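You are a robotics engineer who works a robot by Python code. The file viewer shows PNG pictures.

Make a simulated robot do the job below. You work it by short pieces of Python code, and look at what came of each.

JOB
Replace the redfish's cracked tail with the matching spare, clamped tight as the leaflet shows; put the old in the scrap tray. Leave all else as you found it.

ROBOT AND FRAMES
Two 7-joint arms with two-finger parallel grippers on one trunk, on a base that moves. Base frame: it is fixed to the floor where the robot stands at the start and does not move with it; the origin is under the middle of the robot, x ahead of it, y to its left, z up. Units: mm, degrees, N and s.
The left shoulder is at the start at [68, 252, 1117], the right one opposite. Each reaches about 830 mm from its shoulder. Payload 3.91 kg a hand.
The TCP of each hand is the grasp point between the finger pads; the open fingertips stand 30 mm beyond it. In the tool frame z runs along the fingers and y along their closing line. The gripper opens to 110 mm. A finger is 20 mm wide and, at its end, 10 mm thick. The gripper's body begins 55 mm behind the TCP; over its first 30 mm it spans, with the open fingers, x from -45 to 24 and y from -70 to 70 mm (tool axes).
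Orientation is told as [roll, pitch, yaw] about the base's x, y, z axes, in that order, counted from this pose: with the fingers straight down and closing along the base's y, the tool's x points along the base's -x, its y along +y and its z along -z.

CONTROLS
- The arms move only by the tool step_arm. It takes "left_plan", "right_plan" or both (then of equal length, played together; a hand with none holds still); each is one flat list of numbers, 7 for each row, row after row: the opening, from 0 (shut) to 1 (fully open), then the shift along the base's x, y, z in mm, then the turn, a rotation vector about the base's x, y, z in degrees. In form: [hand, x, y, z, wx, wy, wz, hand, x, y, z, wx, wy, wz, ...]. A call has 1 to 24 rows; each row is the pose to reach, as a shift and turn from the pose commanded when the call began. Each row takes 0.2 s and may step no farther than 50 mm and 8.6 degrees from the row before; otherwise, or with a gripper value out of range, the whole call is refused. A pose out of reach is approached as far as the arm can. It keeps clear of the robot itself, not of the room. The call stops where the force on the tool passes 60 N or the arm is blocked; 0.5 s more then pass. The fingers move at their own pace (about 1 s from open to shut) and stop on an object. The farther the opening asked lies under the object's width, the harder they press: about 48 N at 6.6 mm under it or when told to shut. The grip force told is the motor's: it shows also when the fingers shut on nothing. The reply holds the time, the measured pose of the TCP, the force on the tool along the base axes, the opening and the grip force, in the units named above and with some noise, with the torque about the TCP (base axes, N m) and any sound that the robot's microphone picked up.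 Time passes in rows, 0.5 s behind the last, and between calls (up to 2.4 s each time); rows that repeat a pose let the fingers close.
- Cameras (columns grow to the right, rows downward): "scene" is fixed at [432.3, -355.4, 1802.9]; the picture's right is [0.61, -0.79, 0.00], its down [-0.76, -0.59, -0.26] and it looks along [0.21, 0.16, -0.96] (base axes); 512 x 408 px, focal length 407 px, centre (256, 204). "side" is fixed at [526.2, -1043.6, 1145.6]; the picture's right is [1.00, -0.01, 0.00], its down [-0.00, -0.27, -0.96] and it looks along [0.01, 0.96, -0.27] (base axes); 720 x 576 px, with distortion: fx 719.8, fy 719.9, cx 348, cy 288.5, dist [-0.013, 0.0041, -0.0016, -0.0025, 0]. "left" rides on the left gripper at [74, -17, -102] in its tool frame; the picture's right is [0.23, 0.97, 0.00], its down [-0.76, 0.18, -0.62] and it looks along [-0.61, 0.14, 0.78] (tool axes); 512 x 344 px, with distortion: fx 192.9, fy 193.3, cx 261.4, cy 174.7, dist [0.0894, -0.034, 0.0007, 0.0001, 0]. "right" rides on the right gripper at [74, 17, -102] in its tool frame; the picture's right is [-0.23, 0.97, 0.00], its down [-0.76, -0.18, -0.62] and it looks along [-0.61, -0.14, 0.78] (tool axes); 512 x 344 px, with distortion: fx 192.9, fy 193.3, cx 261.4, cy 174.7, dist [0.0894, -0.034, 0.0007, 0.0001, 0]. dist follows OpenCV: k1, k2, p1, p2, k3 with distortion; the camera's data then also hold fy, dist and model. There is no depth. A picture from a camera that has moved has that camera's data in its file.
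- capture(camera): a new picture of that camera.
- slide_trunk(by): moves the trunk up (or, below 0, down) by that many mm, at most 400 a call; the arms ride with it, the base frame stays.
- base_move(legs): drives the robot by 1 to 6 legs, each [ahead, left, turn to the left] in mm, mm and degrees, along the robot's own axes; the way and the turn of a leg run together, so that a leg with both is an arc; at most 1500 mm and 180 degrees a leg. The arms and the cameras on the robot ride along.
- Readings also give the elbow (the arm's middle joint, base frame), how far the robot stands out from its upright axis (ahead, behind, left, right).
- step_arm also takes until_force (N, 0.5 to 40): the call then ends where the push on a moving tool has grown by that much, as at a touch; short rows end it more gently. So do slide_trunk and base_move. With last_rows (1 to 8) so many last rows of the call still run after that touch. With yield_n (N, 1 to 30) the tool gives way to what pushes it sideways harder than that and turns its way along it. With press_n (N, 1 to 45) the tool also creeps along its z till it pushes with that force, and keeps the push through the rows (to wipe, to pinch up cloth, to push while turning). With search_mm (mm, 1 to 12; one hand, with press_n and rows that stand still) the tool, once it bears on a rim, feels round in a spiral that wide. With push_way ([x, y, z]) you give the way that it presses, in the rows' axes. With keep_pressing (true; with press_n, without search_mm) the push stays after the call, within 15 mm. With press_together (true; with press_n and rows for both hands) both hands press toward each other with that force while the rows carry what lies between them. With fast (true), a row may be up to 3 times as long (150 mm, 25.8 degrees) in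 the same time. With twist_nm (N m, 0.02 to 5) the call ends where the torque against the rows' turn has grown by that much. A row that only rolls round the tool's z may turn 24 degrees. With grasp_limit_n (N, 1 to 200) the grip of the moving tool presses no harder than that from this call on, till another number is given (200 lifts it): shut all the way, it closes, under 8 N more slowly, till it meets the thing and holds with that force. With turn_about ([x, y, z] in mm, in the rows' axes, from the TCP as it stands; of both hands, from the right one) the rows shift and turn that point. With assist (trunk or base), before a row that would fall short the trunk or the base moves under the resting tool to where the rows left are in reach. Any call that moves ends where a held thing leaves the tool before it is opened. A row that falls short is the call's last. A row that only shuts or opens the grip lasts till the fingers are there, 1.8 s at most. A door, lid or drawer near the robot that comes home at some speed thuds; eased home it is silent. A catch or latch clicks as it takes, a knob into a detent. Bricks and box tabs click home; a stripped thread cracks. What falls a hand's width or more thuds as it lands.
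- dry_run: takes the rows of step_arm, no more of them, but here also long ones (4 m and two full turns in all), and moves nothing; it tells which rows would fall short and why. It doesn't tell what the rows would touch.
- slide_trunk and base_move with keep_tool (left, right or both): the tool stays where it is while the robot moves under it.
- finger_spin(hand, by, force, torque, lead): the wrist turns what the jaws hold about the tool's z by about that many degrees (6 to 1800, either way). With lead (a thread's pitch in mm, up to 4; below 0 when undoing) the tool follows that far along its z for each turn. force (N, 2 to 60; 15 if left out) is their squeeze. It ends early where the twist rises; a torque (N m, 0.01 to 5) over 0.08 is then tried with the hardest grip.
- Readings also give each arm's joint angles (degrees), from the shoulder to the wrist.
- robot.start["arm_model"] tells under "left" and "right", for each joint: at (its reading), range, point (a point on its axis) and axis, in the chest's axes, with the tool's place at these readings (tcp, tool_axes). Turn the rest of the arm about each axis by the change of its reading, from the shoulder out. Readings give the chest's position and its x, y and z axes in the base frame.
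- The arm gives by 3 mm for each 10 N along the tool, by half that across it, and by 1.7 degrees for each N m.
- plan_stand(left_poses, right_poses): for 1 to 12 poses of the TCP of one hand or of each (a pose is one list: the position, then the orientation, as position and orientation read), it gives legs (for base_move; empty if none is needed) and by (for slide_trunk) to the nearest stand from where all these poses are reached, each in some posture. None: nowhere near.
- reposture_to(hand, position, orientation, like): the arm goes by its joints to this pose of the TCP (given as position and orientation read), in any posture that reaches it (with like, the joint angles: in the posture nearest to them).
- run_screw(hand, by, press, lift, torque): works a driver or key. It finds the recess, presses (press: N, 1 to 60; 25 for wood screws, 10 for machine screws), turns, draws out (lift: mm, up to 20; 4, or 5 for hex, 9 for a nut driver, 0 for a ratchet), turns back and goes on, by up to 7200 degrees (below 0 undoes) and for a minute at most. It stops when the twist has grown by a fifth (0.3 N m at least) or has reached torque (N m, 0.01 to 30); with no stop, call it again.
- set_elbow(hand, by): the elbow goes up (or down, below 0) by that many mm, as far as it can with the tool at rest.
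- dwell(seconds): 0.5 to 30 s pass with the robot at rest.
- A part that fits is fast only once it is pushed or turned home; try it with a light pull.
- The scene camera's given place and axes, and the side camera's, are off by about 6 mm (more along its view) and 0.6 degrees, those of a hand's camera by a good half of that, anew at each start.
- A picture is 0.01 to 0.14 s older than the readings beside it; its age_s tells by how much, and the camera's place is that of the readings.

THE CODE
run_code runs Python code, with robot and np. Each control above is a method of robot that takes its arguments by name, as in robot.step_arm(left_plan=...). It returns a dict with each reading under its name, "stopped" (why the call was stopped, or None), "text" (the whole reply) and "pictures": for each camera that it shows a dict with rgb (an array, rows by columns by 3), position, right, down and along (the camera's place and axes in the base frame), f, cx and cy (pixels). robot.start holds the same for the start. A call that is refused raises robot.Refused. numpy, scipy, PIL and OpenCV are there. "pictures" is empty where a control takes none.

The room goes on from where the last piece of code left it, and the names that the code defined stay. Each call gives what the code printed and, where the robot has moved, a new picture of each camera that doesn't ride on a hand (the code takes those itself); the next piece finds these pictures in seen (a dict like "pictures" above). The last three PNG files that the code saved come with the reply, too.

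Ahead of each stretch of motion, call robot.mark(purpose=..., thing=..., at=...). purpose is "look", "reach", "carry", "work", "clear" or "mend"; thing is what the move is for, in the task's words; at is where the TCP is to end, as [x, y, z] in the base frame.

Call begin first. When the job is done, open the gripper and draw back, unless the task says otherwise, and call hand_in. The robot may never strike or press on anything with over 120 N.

Request:
begin()

```text
The code runs in /workdir/runs/start0.
time: 0.0
left_position: [432.2, -8.5, 1035.3]
left_orientation: [0.0, -0.1, 0.0]
left_contact_force: [-0.2, 0.9, -0.7]
left_moment: [0.02, -0.04, 0.0]
left_gripper_width: 109.7
left_grip_force: 0.1
left_joint angles: [115.4, 9.0, -67.8, 99.3, -89.5, 111.9, -90.2]
left_elbow: [402.7, 278.7, 1112.6]
right_position: [304.5, -421.6, 1112.4]
right_orientation: [0.0, 0.0, 0.1]
right_contact_force: [0.7, -0.5, -0.3]
right_moment: [0.02, 0.01, -0.03]
right_gripper_width: 109.8
right_grip_force: 0.0
right_joint angles: [56.1, 112.6, -2.9, 125.9, 121.9, -98.2, 32.1]
right_elbow: [38.5, -562.3, 1242.8]
trunk travel left (down, up): [-381.0, 133.0]
robot x, y, heading: [1.6, -0.7, -0.2]
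stands out: [486.0, 298.0, 338.0, 639.0]
chest position: [51.0, -0.2, 1127.3]
chest axes: [[0.8791, 0.0, -0.4766], [0.0, 1.0, 0.0], [0.4766, 0.0, 0.8791]]
at 0 s; pictures: scene, side
```

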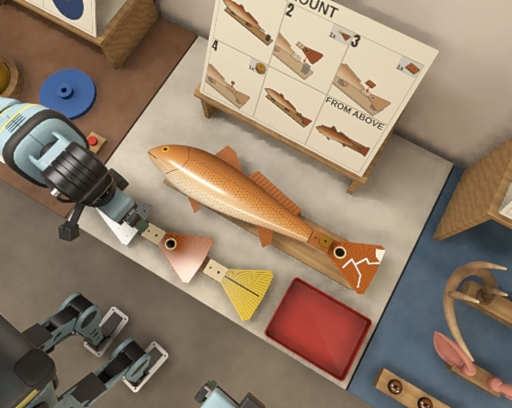

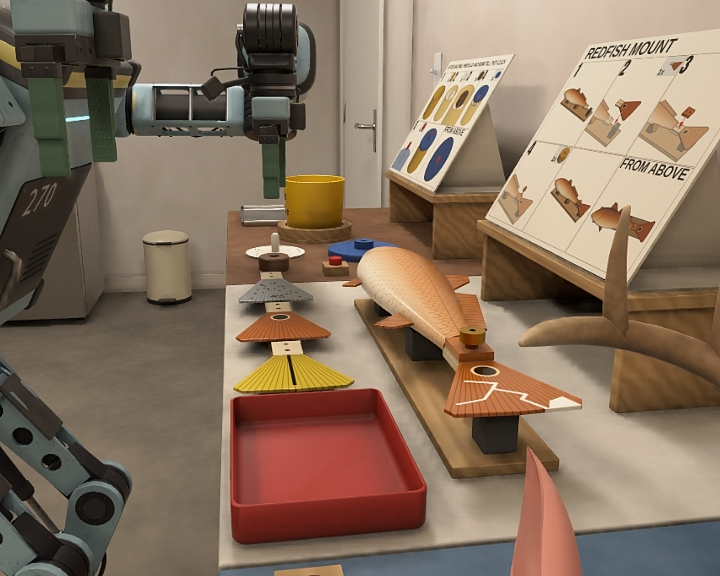

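```python
from PIL import Image
import cv2
print(robot.start.keys())
P=robot.start['pictures']
for k,v in P.items(): print(k,{a:(b if a!='rgb' else b.shape) for a,b in v.items()})
def save(img,name,s=1,box=None):
    im=Image.fromarray(np.asarray(img).astype(np.uint8))
    if box: im=im.crop(box)
    if s!=1: im=im.resize((int(im.width*s),int(im.height*s)),Image.LANCZOS)
    im.save(name)
r=robot.capture(camera='left'); print(r.keys()); L=r['pictures']['left']
R=robot.capture(camera='right')['pictures']['right']
save(L['rgb'],'l.png',2); save(R['rgb'],'r.png',2)
save(P['scene']['rgb'],'s.png',4,(190,0,450,200))
print(robot.start['arm_model'])
```

```text
dict_keys(['stopped', 'text', 'time', 'left_position', 'left_orientation', 'left_contact_force', 'left_moment', 'left_gripper_width', 'left_grip_force', 'left_joint angles', 'left_elbow', 'right_position', 'right_orientation', 'right_contact_force', 'right_moment', 'right_gripper_width', 'right_grip_force', 'right_joint angles', 'right_elbow', 'trunk travel left (down, up)', 'robot x, y, heading', 'stands out', 'chest position', 'chest axes', 'pictures', 'arm_model'])
scene {'position': array([ 432.3, -355.4, 1802.9]), 'right': array([ 0.6144, -0.789 ,  0.    ]), 'down': array([-0.7609, -0.5926, -0.2645]), 'along': array([ 0.2087,  0.1625, -0.9644]), 'f': 407.1, 'cx': 256.0, 'cy': 204.0, 'age_s': 0.114, 'rgb': (408, 512, 3)}
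right {'position': array([ 231.8, -402.7, 1213.6]), 'right': array([0.2265, 0.974 , 0.0012]), 'down': array([ 0.7613, -0.1778,  0.6236]), 'along': array([ 0.6075, -0.1404, -0.7818]), 'f': 192.9, 'cx': 261.4, 'cy': 174.7, 'fy': 193.3, 'dist': array([ 0.0894, -0.034 ,  0.0007,  0.0001,  0.    ]), 'model': 'radial', 'age_s': 0.11, 'rgb': (344, 512, 3)}
left {'position': array([ 359.5,  -25.3, 1138.1]), 'right': array([-0.2285,  0.9735, -0.0017]), 'down': array([0.7606, 0.1796, 0.6239]), 'along': array([ 0.6077,  0.1413, -0.7815]), 'f': 192.9, 'cx': 261.4, 'cy': 174.7, 'fy': 193.3, 'dist': array([ 0.0894, -0.034 ,  0.0007,  0.0001,  0.    ]), 'model': 'radial', 'age_s': 0.129, 'rgb': (344, 512, 3)}
side {'position': array([  526.2, -1043.6,  1145.6]), 'right': array([ 0.9999, -0.0134,  0.    ]), 'down': array([-0.0036, -0.2688, -0.9632]), 'along': array([ 0.0129,  0.9631, -0.2688]), 'f': 719.8, 'cx': 348.0, 'cy': 288.5, 'fy': 719.9, 'dist': array([-0.013 ,  0.0041, -0.0016, -0.0025,  0.    ]), 'model': 'radial', 'age_s': 0.127, 'rgb': (576, 720, 3)}
dict_keys(['stopped', 'text', 'taken', 'pictures'])
{'left': {'at': [115.43, 8.99, -67.84, 99.27, -89.52, 111.87, -90.21], 'range': [[-66.0, 170.0], [-23.0, 147.0], [-147.0, 147.0], [2.0, 144.0], [-164.0, 164.0], [-115.0, 115.0], [-172.0, 172.0]], 'point': [[20.0, 182.0, 0.0], [20.0, 252.0, 0.0], [109.1, 267.6, 42.4], [315.9, 276.6, 153.3], [325.0, 185.6, 200.1], [288.6, -8.3, 268.9], [314.8, -8.3, 220.6]], 'axis': [[0.0, -1.0, 0.0], [-0.4295, 0.0, 0.9031], [-0.892, -0.1563, -0.4242], [0.451, -0.3725, -0.8111], [0.1745, 0.928, -0.3292], [0.8791, 0.0038, 0.4767], [-0.4767, 0.0, 0.8791]], 'slides': [False, False, False, False, False, False, False], 'tcp': [379.1, -8.3, 101.9], 'tool_axes': [[-0.8791, -0.0001, -0.4767], [-0.0001, 1.0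, 0.0], [0.4767, 0.0, -0.8791]]}, 'right': {'at': [56.12, 112.57, -2.86, 125.87, 121.92, -98.2, 32.11], 'range': [[-66.0, 170.0], [-23.0, 147.0], [-147.0, 147.0], [2.0, 144.0], [-164.0, 164.0], [-115.0, 115.0], [-172.0, 172.0]], 'point': [[20.0, -182.0, 0.0], [20.0, -252.0, 0.0], [-11.8, -344.2, 21.4], [-68.2, -559.9, 95.3], [0.3, -531.0, 166.3], [140.0, -421.2, 276.2], [166.2, -421.2, 227.8]], 'axis': [[0.0, -1.0, 0.0], [-0.5575, 0.0, -0.8302], [-0.3186, -0.9234, 0.214], [-0.7379, 0.3833, 0.5555], [0.6688, 0.5255, 0.5258], [0.4669, -0.8474, 0.253], [0.4772, 0.0005, -0.8788]], 'slides': [False, False, False, False, False, False, False], 'tcp': [230.6, -421.1, 109.2], 'tool_axes': [[-0.8788, 0.0006, -0.4772], [0.0003, 1.0, 0.0007], [0.4772, 0.0005, -0.8788]]}}
at 0 s; pictures: l.png, r.png, s.png
```

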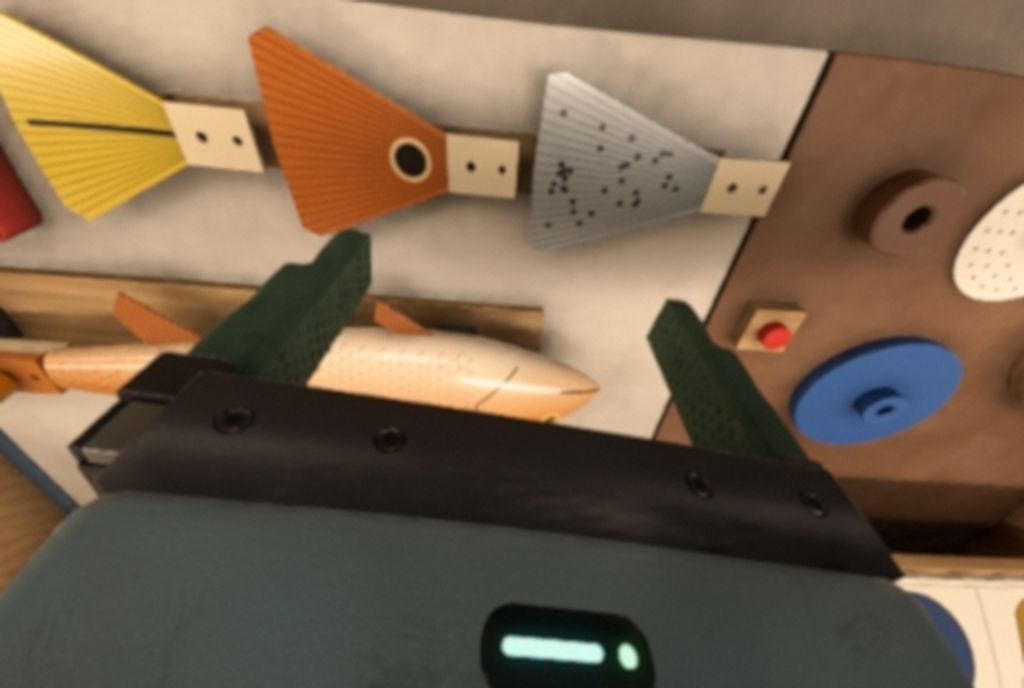

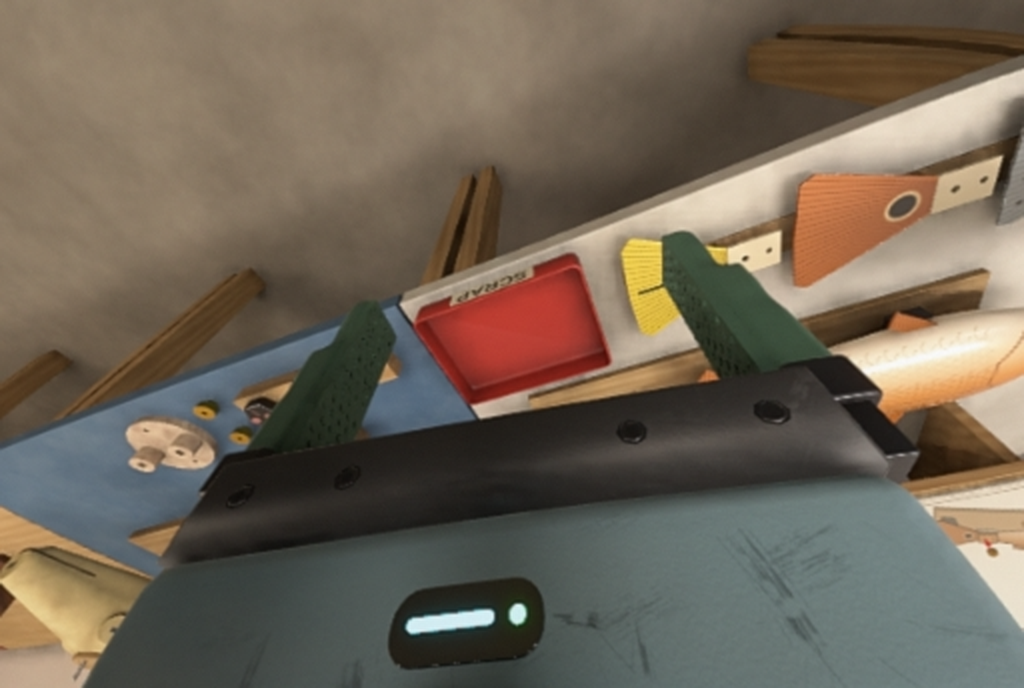

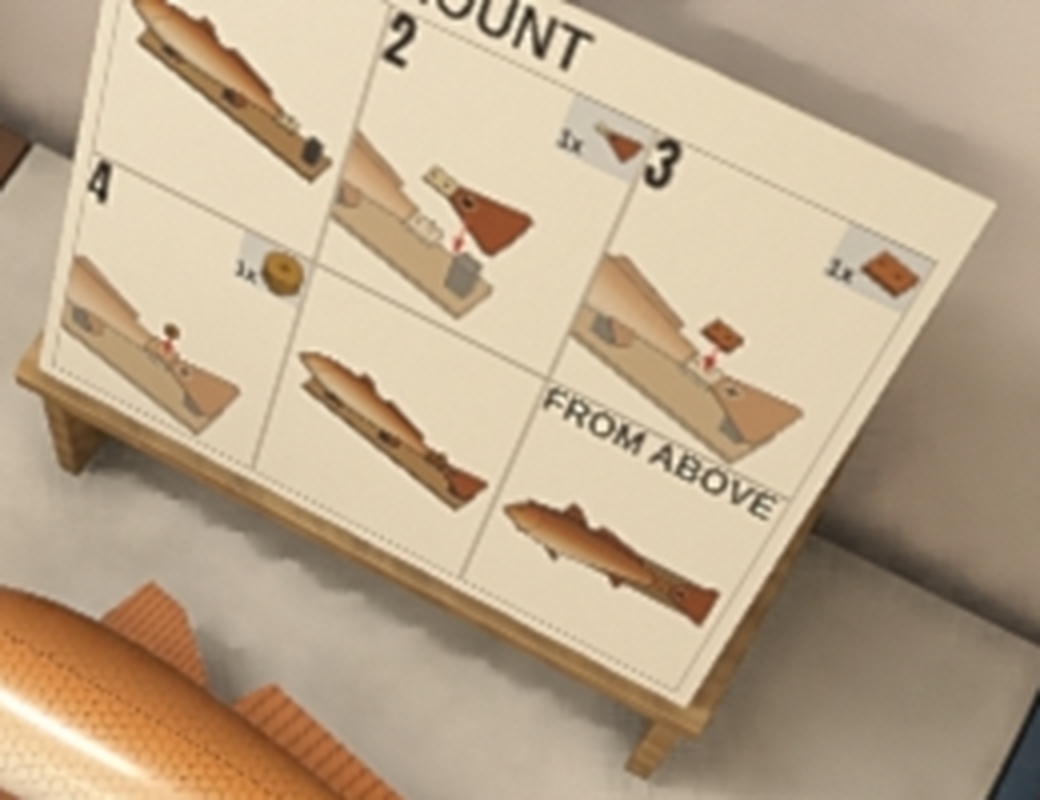

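```python
def avg(cam,n=8):
    ims=[robot.capture(camera=cam)['pictures'][cam] for i in range(n)]
    d=dict(ims[0]); d['rgb']=np.mean([i['rgb'].astype(float) for i in ims],0)
    return d
S=avg('side'); C=avg('scene')
save(S['rgb'],'a.png',5,(480,20,720,290))
save(S['rgb'],'b.png',6,(410,300,600,480))
save(C['rgb'],'c.png',8,(280,200,400,310))
```

```text
at 0 s; pictures: a.png, b.png, c.png
```

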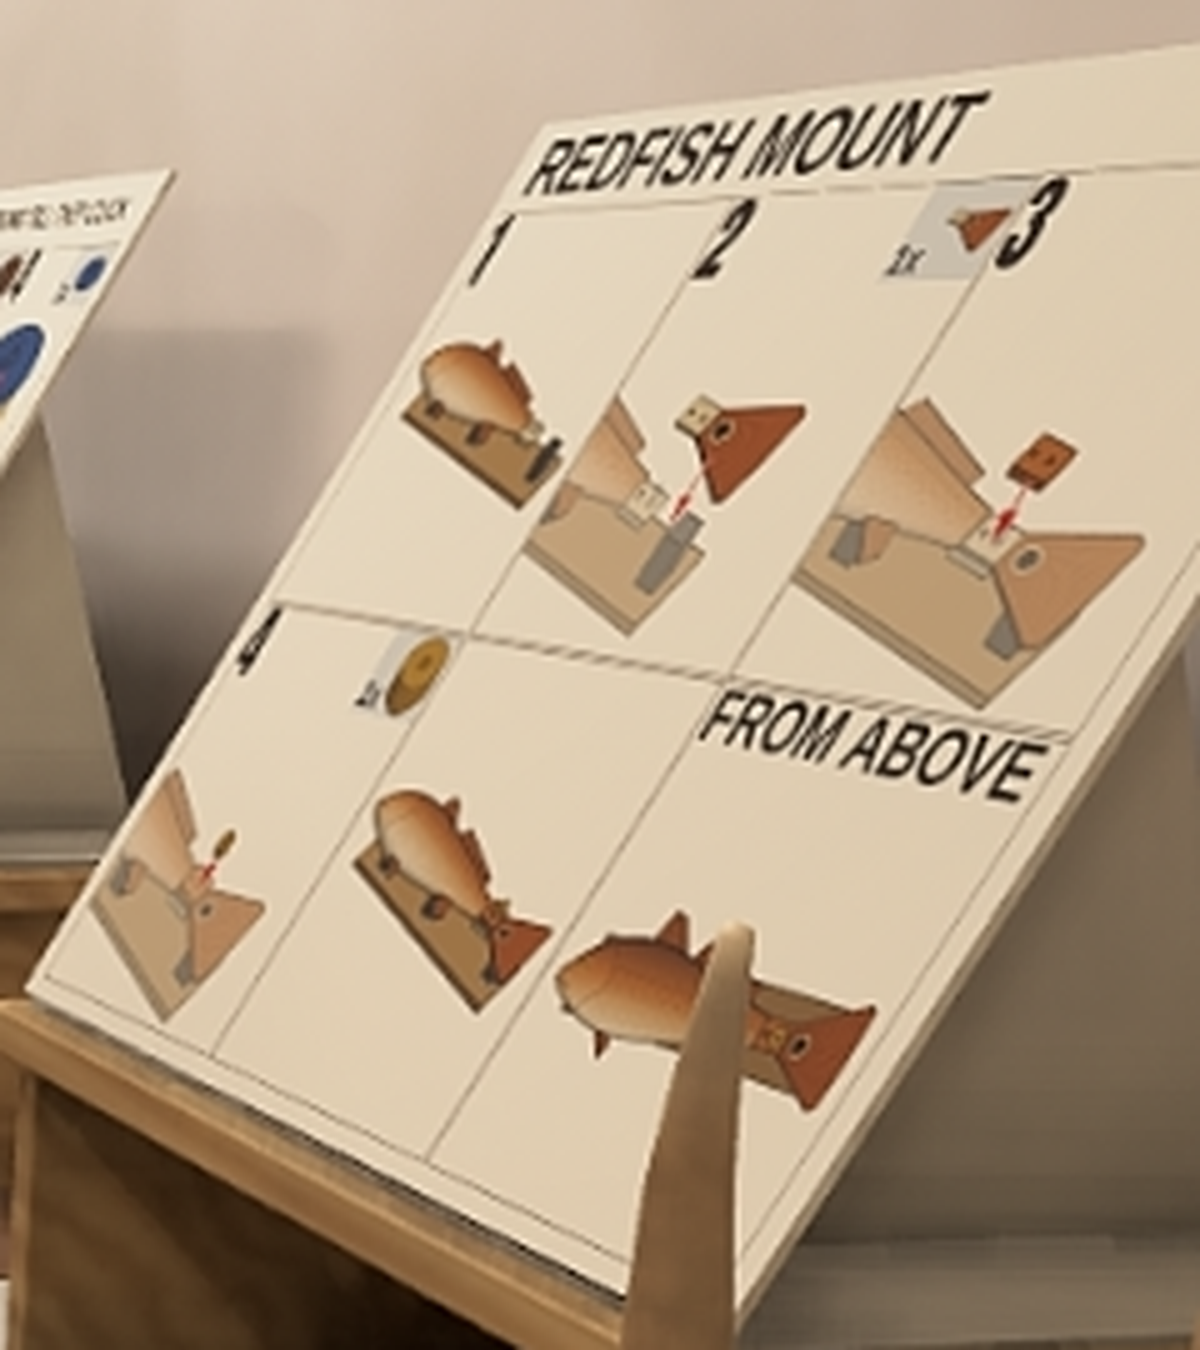

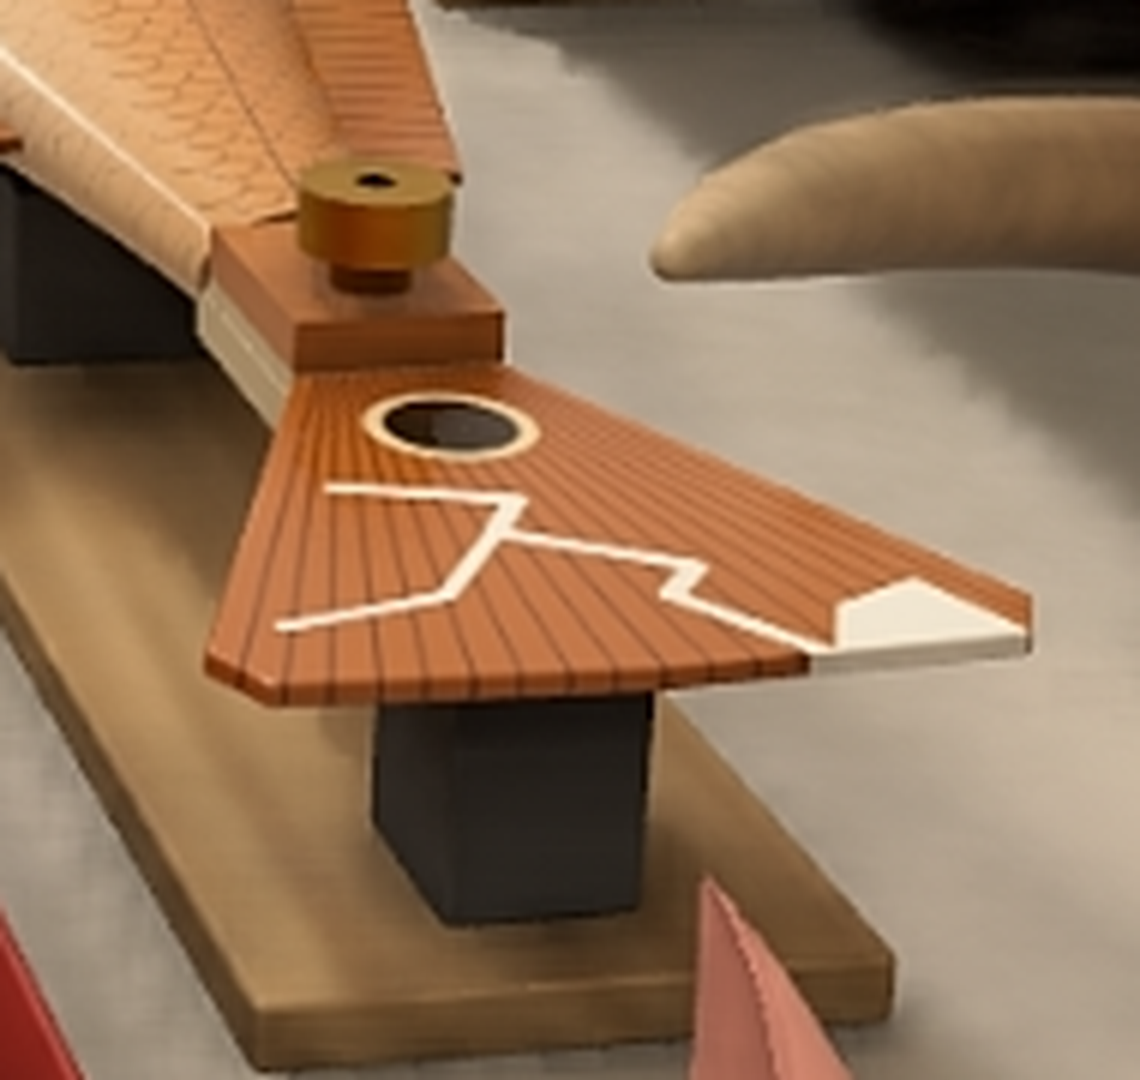

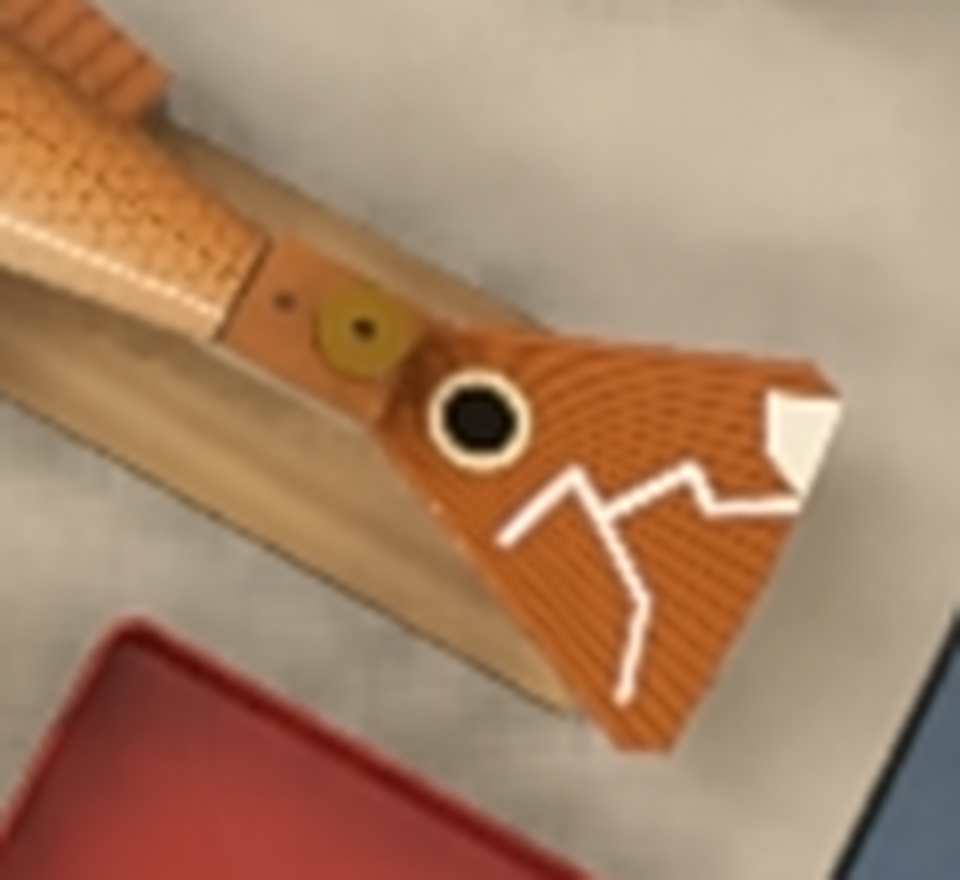

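```python
from scipy.spatial.transform import Rotation as Rot
from scipy.optimize import least_squares
np.set_printoptions(precision=1,suppress=True,linewidth=160)
def KD(c):
    K=np.array([[c['f'],0,c['cx']],[0,c.get('fy',c['f']),c['cy']],[0,0,1.]])
    return K,np.array(c.get('dist',np.zeros(5)),float)
def RM(c):
    M=np.array([c['right'],c['down'],c['along']],float).T
    u,s,vt=np.linalg.svd(M); return u@vt
def ray(c,uv):
    K,D=KD(c)
    p=cv2.undistortPointsIter(np.array([[uv]],float),K,D,None,None,(3,100,1e-9))[0,0]
    d=RM(c)@np.array([p[0],p[1],1]); return np.array(c['position'],float),d/np.linalg.norm(d)
def proj(c,X):
    K,D=KD(c); X=np.atleast_2d(np.array(X,float))
    Y=(X-c['position'])@RM(c)
    return cv2.projectPoints(Y,np.zeros(3),np.zeros(3),K,D)[0][:,0].squeeze()
def onz(c,uv,z):
    o,d=ray(c,uv); return o+d*(z-o[2])/d[2]
def tri(*obs):
    A=np.zeros((3,3));b=np.zeros(3);rs=[]
    for c,uv in obs:
        o,d=ray(c,uv);M=np.eye(3)-np.outer(d,d);A+=M;b+=M@o;rs.append((o,M))
    X=np.linalg.solve(A,b); return X,np.array([np.linalg.norm(M@(X-o)) for o,M in rs])
def px(p,s,box): return ((p[0]+.5)/s-.5+box[0],(p[1]+.5)/s-.5+box[1])
sb=lambda *p:px(p,6,(410,300)); cb=lambda *p:px(p,8,(280,200))
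for n,a,b in [('nut top',(376,180),(364,328)),('eye',(452,427),(479,420)),('plate near-left',(296,324),(381,416)),('plate near-right',(503,311),(433,320)),('plate far-left',(213,229),(222,338)),('tail cornerR',(1029,628),(843,402)),('tail cornerR2',(1031,595),(813,364)),('tail cornerL',(272,684),(668,752)),('tail cornerL2',(207,655),(620,748))]:
    print(n,*tri((S,sb(*a)),(C,cb(*b))))
L0=avg('left');R0=avg('right')
save(S['rgb'],'a.png',5,(210,260,450,560))
save(C['rgb'],'c.png',5,(90,180,390,400))
save(L0['rgb'],'b.png',4,(0,0,300,220))
```

```text
nut top [ 654.3 -377.7  916.9] [2.7 2.7]
eye [ 659.7 -419.2  890.4] [3. 3.]
plate near-left [ 640.1 -396.1  899.2] [1.5 1.5]
plate near-right [ 672.8 -392.2  899.4] [3. 3.]
plate far-left [ 632.3 -348.3  898.2] [2.9 2.9]
tail cornerR [ 725.7 -497.1  891.7] [2.1 2.1]
tail cornerR2 [ 729.9 -484.7  890.9] [2.3 2.3]
tail cornerL [ 616.6 -512.1  891.2] [3.4 3.4]
tail cornerL2 [ 609.5 -501.2  890.5] [3.3 3.3]
at 0 s; pictures: a.png, c.png, b.png
```

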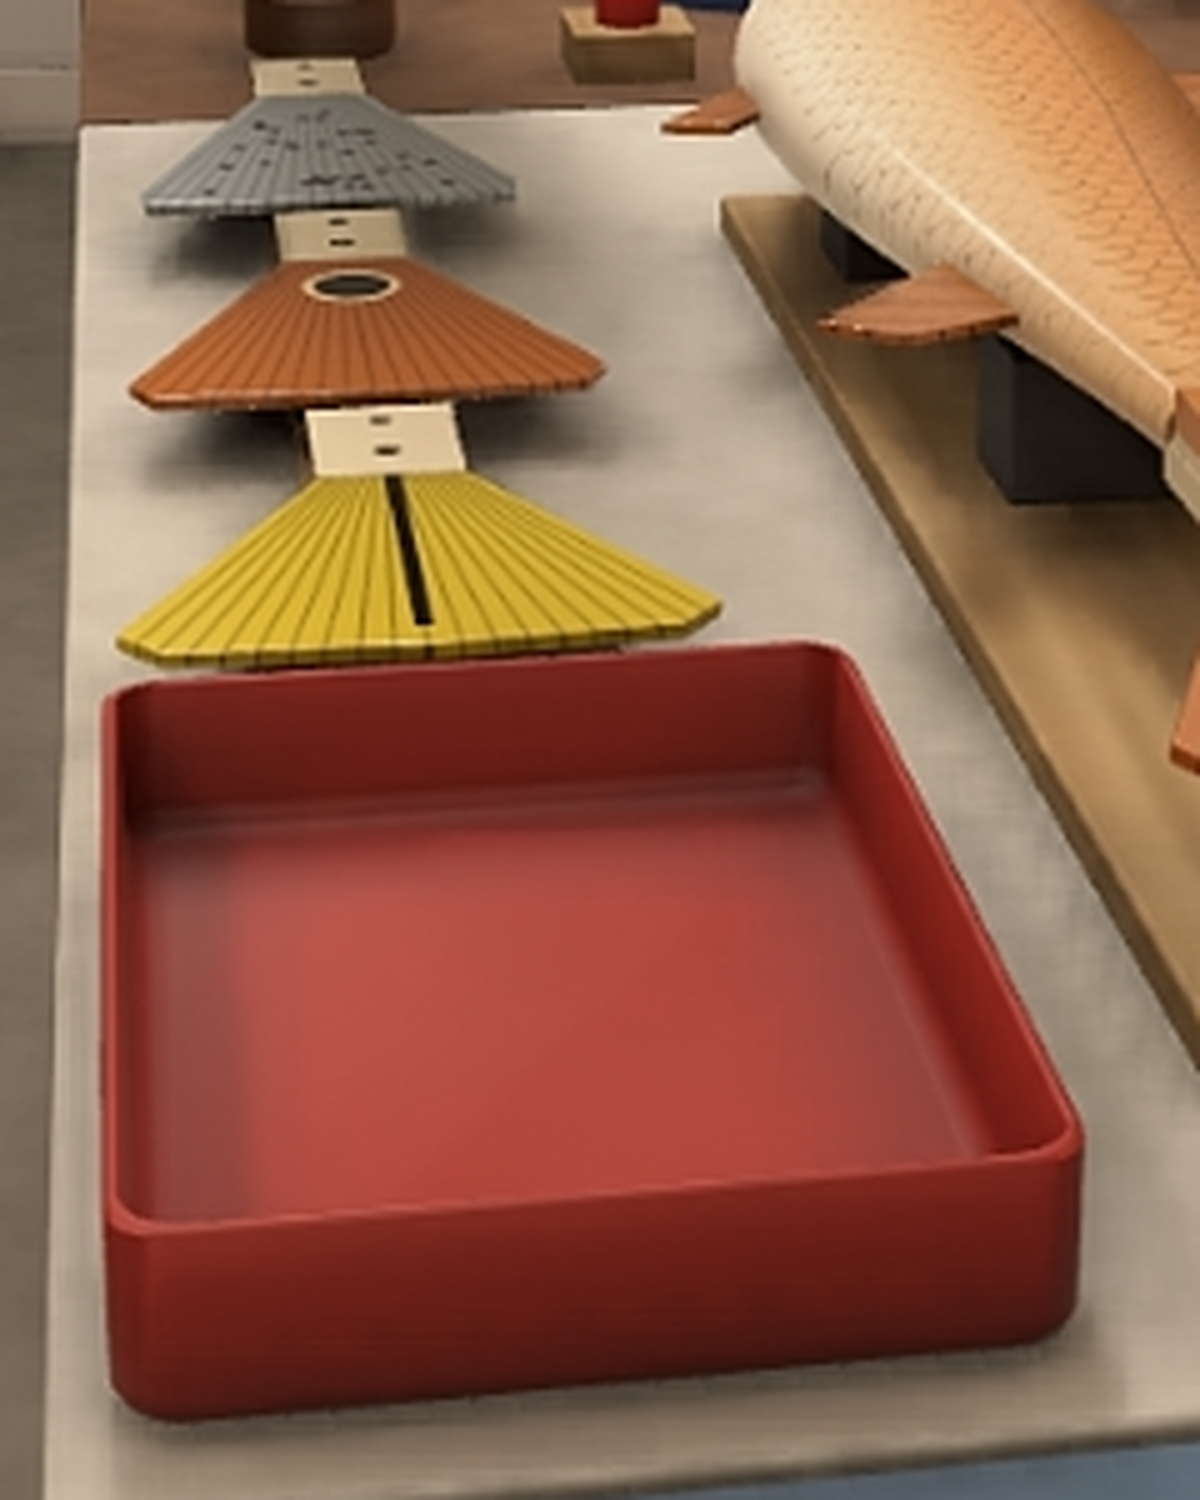

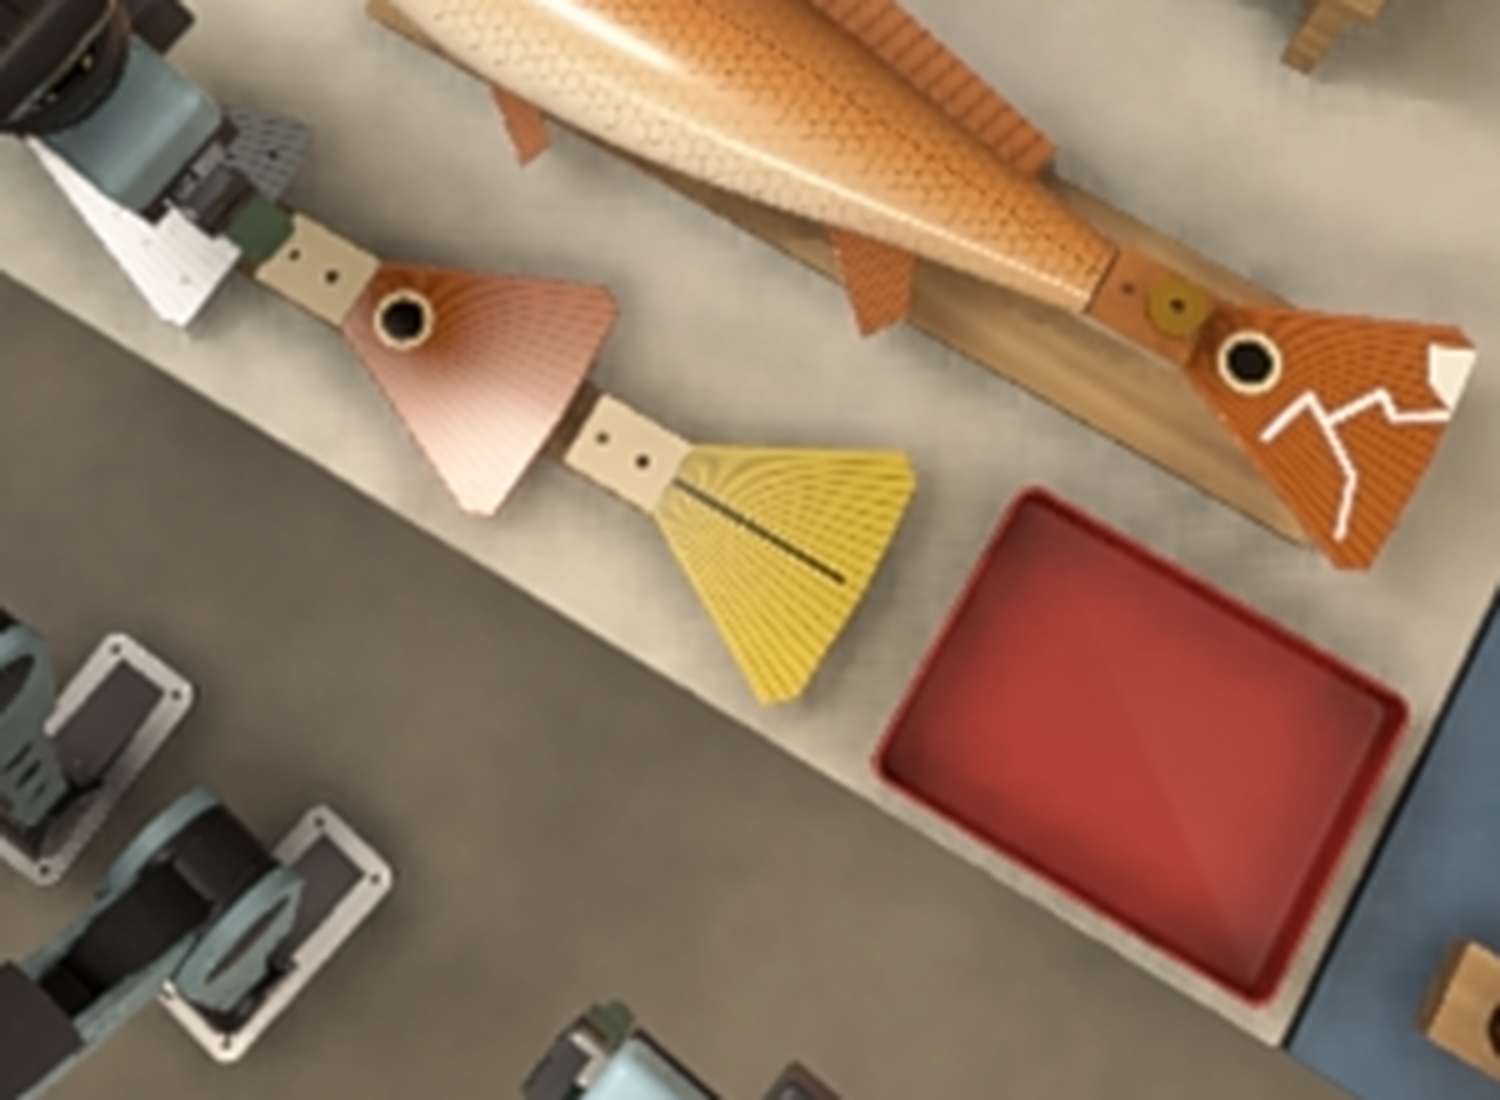

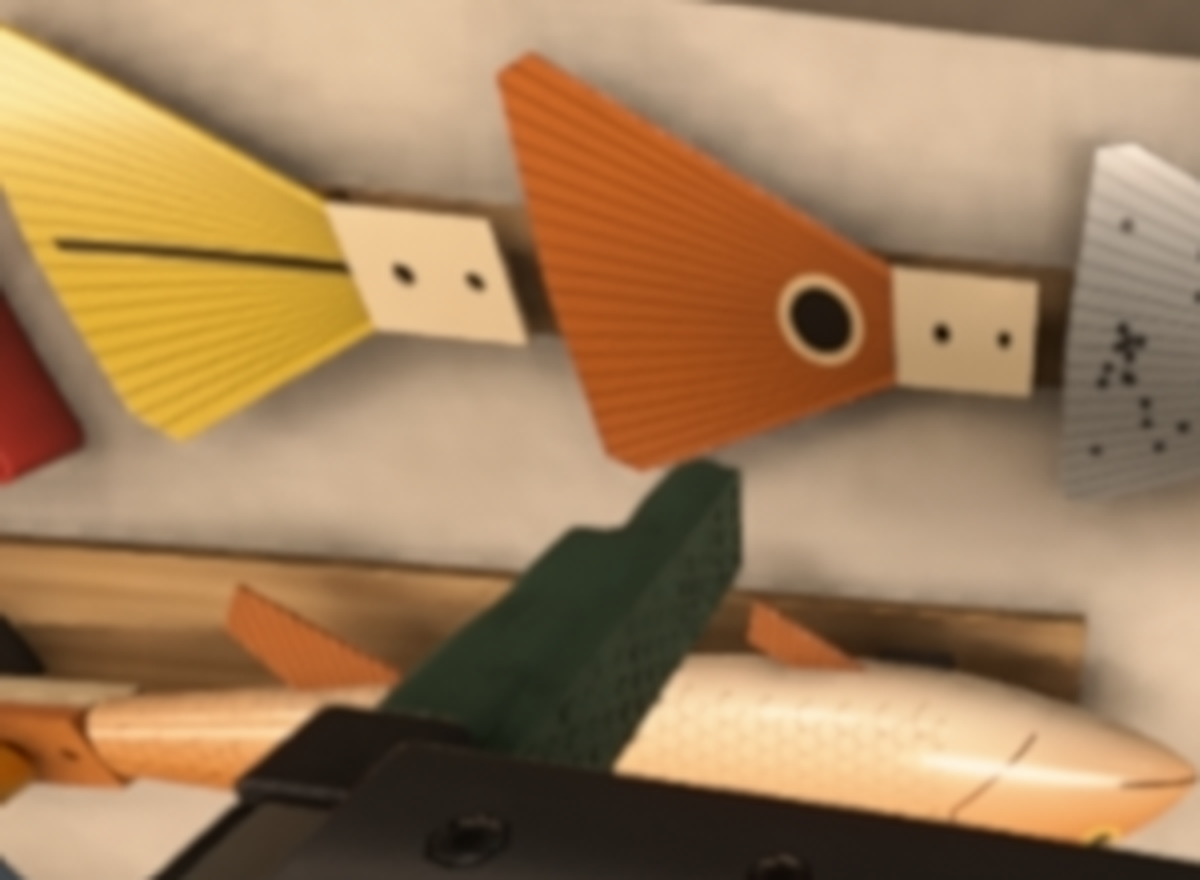

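```python
sa=lambda *p:px(p,5,(210,260)); ca=lambda *p:px(p,5,(90,180)); la=lambda *p:px(p,4,(0,0))
pts=[('sp hole1',(339,221),(294,255),(1004,340)),('sp hole2',(342,242),(332,276),(942,333)),('sp eye',(351,286),(403,319),(821,320)),
('y hole1',(379,420),(602,438),(475,281)),('y hole2',(387,450),(642,461),(403,274)),
('sp neckL',(280,260),(341,325),(891,267)),('sp neckR',(408,257),(380,263),(896,384)),
('sp endL',(276,212),(257,275),(1038,282)),('sp endR',(399,208),(299,213),(1032,397)),
('sp cL',(131,387),(468,512),(531,53)),('sp cL2',(153,397),(492,515),(498,75)),('sp cR',(604,367),(607,287),(641,469)),('sp cR2',(590,379),(620,310),(608,452)),
('y endL',(305,408),(565,459),(490,219)),('y endR',(453,403),(606,393),(528,345)),
('y neckL',(315,475),(652,514),(326,201)),('y neckR',(467,470),(692,445),(373,329)),
('board corner',(721,198),(367,7),(1086,617))]
for n,a,b,c in pts:
    print(n,*tri((S,sa(*a)),(C,ca(*b)),(L0,la(*c))),'|',*tri((S,sa(*a)),(C,ca(*b))),'|',*tri((S,sa(*a)),(L0,la(*c))))
for n,a,b in [('tray NL',(115,1228),(1262,1003)),('tray NR',(1078,1145),(1408,710)),('tray FR',(840,647),(1030,487)),('tray FL',(110,692),(873,767)),('table corner',(47,1480),(1282,1045))]:
    print(n,*tri((S,sa(*a)),(C,ca(*b))))
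print('table far corner',tri((S,sa(82,127)),(L0,(828/2,51/2))))
print('board near',tri((S,sb(256,1010)),(C,cb(570,712))))
save(R0['rgb'],'b.png',4,(190,30,512,240))
```

```text
sp hole1 [433.4 -26.  838.2] [2.3 5.2 3.2] | [432.5 -28.8 839.2] [3.5 3.5] | [435.7 -23.8 837.9] [0.2 0.2]
sp hole2 [436.5 -47.7 838.3] [1.9 4.7 3. ] | [435.5 -50.2 839.3] [3.1 3.1] | [438.5 -45.7 838.2] [0.3 0.3]
sp eye [442.2 -88.9 838.4] [2.  4.9 3. ] | [441.  -90.8 839. ] [3.3 3.3] | [444.4 -87.4 838.3] [0.4 0.4]
y hole1 [ 457.8 -200.4  839.2] [2.  5.6 3.7] | [ 456.2 -202.1  839.9] [3.7 3.7] | [ 460.4 -198.9  839.2] [0.7 0.7]
y hole2 [ 461.2 -222.3  839.5] [2.1 5.7 3.7] | [ 459.6 -223.8  840. ] [3.8 3.8] | [ 463.9 -220.9  839.5] [0.7 0.7]
sp neckL [420.8 -67.  838.8] [1.7 4.3 2.8] | [420.  -69.7 840.1] [2.7 2.7] | [422.4 -65.1 838.9] [0.2 0.2]
sp neckR [456.4 -61.8 838.5] [1.9 5.5 3.8] | [455.  -64.1 839. ] [3.5 3.5] | [459.  -59.9 838.2] [0.8 0.8]
sp endL [414.2 -18.3 838.3] [2.4 4.6 2.7] | [413.8 -21.6 839.9] [3.1 3.1] | [415.8 -15.8 838.2] [0.4 0.4]
sp endR [450.3 -12.9 838. ] [2.4 5.6 3.8] | [449.4 -17.  839.5] [3.5 3.5] | [452.5  -9.8 837.7] [0.1 0.1]
sp cL [ 392.2 -172.6  837.8] [2.5 5.  2.8] | [ 391.3 -174.5  839.2] [3.6 3.6] | [ 394.4 -170.8  838. ] [0. 0.]
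sp cL2 [ 399.  -182.4  838.7] [2.6 5.9 3.4] | [ 397.6 -184.3  840. ] [4.1 4.1] | [ 401.6 -180.6  838.8] [0.3 0.3]
sp cR [ 513.8 -155.5  837.2] [1.4 4.6 3.4] | [ 512.5 -157.9  838.1] [2.8 2.8] | [ 515.8 -153.5  837.3] [0.8 0.8]
sp cR2 [ 509.7 -167.1  837.6] [2.1 5.5 3.6] | [ 508.3 -170.   839.1] [3.5 3.5] | [ 512.  -164.7  837.7] [0.4 0.4]
y endL [ 438.7 -192.5  839. ] [2.2 5.  3. ] | [ 437.6 -194.8  840.6] [3.3 3.3] | [ 440.7 -190.3  839.2] [0.2 0.2]
y endR [ 475.3 -187.9  838.9] [2.3 5.7 3.6] | [ 473.8 -190.1  839.9] [3.8 3.8] | [ 477.8 -186.   838.9] [0.4 0.4]
y neckL [ 445.1 -240.8  839.4] [2.5 5.9 3.6] | [ 443.7 -243.   841. ] [4. 4.] | [ 447.6 -238.5  839.6] [0.4 0.4]
y neckR [ 481.5 -236.3  839.8] [1.8 5.7 4. ] | [ 479.7 -237.7  840. ] [3.7 3.7] | [ 484.3 -235.1  839.7] [1.1 1.1]
board corner [548.3  34.8 826.3] [1.7 3.3 2.6] | [548.1  30.9 828.2] [1.5 1.5] | [549.3  37.7 826. ] [0.6 0.6]
tray NL [ 444.6 -583.9  854.4] [4.3 4.3]
tray NR [ 585.5 -566.8  855.9] [5.1 5.1]
tray FR [ 560.6 -374.7  853.3] [4.4 4.4]
tray FL [ 417.5 -392.2  852.7] [3.4 3.4]
table corner [ 436.6 -606.7  828.6] [4.9 4.9]
table far corner (array([329.2, 167.8, 814.5]), array([1., 1.]))
board near (array([ 620.1, -493.2,  831.4]), array([3.1, 3.1]))
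at 0 s; pictures: b.png
```

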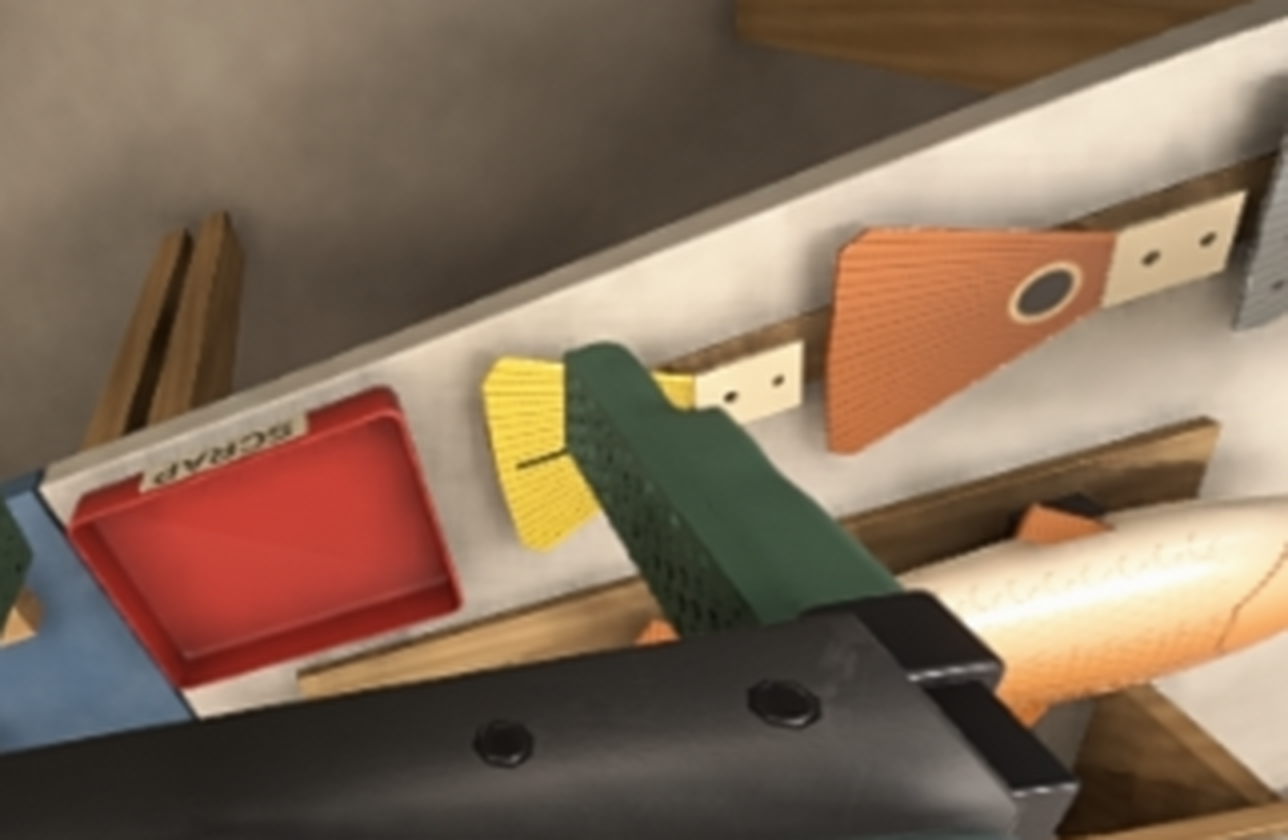

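```python
def draw(c,pts=(),lines=(),s=6,box=None,name='a.png',gamma=1):
    img=255*(np.clip(c['rgb'],0,255)/255.)**gamma
    im=Image.fromarray(img.astype(np.uint8))
    if box is None: box=(0,0,im.width,im.height)
    im=im.crop(box); im=np.array(im.resize((int(im.width*s),int(im.height*s)),Image.BICUBIC))
    f=lambda X:tuple(np.round(((proj(c,X)-box[:2]+.5)*s-.5)*16).astype(int).tolist())
    for X in pts: cv2.circle(im,f(X),40,(0,255,255),1,cv2.LINE_AA,4)
    for ln in lines:
        for a,b in zip(ln[:-1],ln[1:]):
            a=np.array(a,float);b=np.array(b,float)
            n=max(1,int(np.linalg.norm(b-a)/10))
            for t in range(n): cv2.line(im,f(a+(b-a)*t/n),f(a+(b-a)*(t+1)/n),(0,255,255),1,cv2.LINE_AA,4)
    Image.fromarray(im).save(name)
R00=np.diag([-1.,1,-1])
def TR(o): return Rot.from_euler('xyz',o,degrees=True).as_matrix()@R00
st=robot.start
def tips(r,h):
    p=np.array(r[h+'_position']);M=TR(r[h+'_orientation']);w=r[h+'_gripper_width']/2
    return [p+M@np.array([x,y*w,30]) for y in(-1,1) for x in(-10,10)]
draw(S,tips(st,'left')+tips(st,'right'),s=4,box=(0,40,320,220),name='a.png',gamma=.7)
draw(R0,tips(st,'right'),s=4,box=(100,100,420,250),name='b.png',gamma=.6)
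draw(L0,tips(st,'left'),s=4,box=(90,100,420,250),name='c.png',gamma=.6)
print('leaflet corner',tri((S,(604,284)),(C,(362,177))))
print('leaflet top',tri((S,(589,45)),(C,(218,-10))))
p0=np.array(st['right_position'])
for yaw in (-82,98,8):
    d=np.array([655,-377,938])-p0
    r=robot.dry_run(right_plan=[.5,*(d+[0,0,50]),0,0,yaw,.5,*d,0,0,yaw]); print(yaw,r)
```

```text
leaflet corner (array([ 797.9, -357. ,  959.9]), array([7.1, 7.1]))
leaflet top (array([ 865.8,   45.9, 1195.7]), array([24.9, 24.9]))
-82 {'stopped': None, 'text': 'every row is in reach', 'every row is in reach': '', 'pictures': {}}
98 {'stopped': None, 'text': 'every row is in reach', 'every row is in reach': '', 'pictures': {}}
8 {'stopped': None, 'text': 'every row is in reach', 'every row is in reach': '', 'pictures': {}}
at 0 s; pictures: scene, side, a.png, b.png, c.png
```

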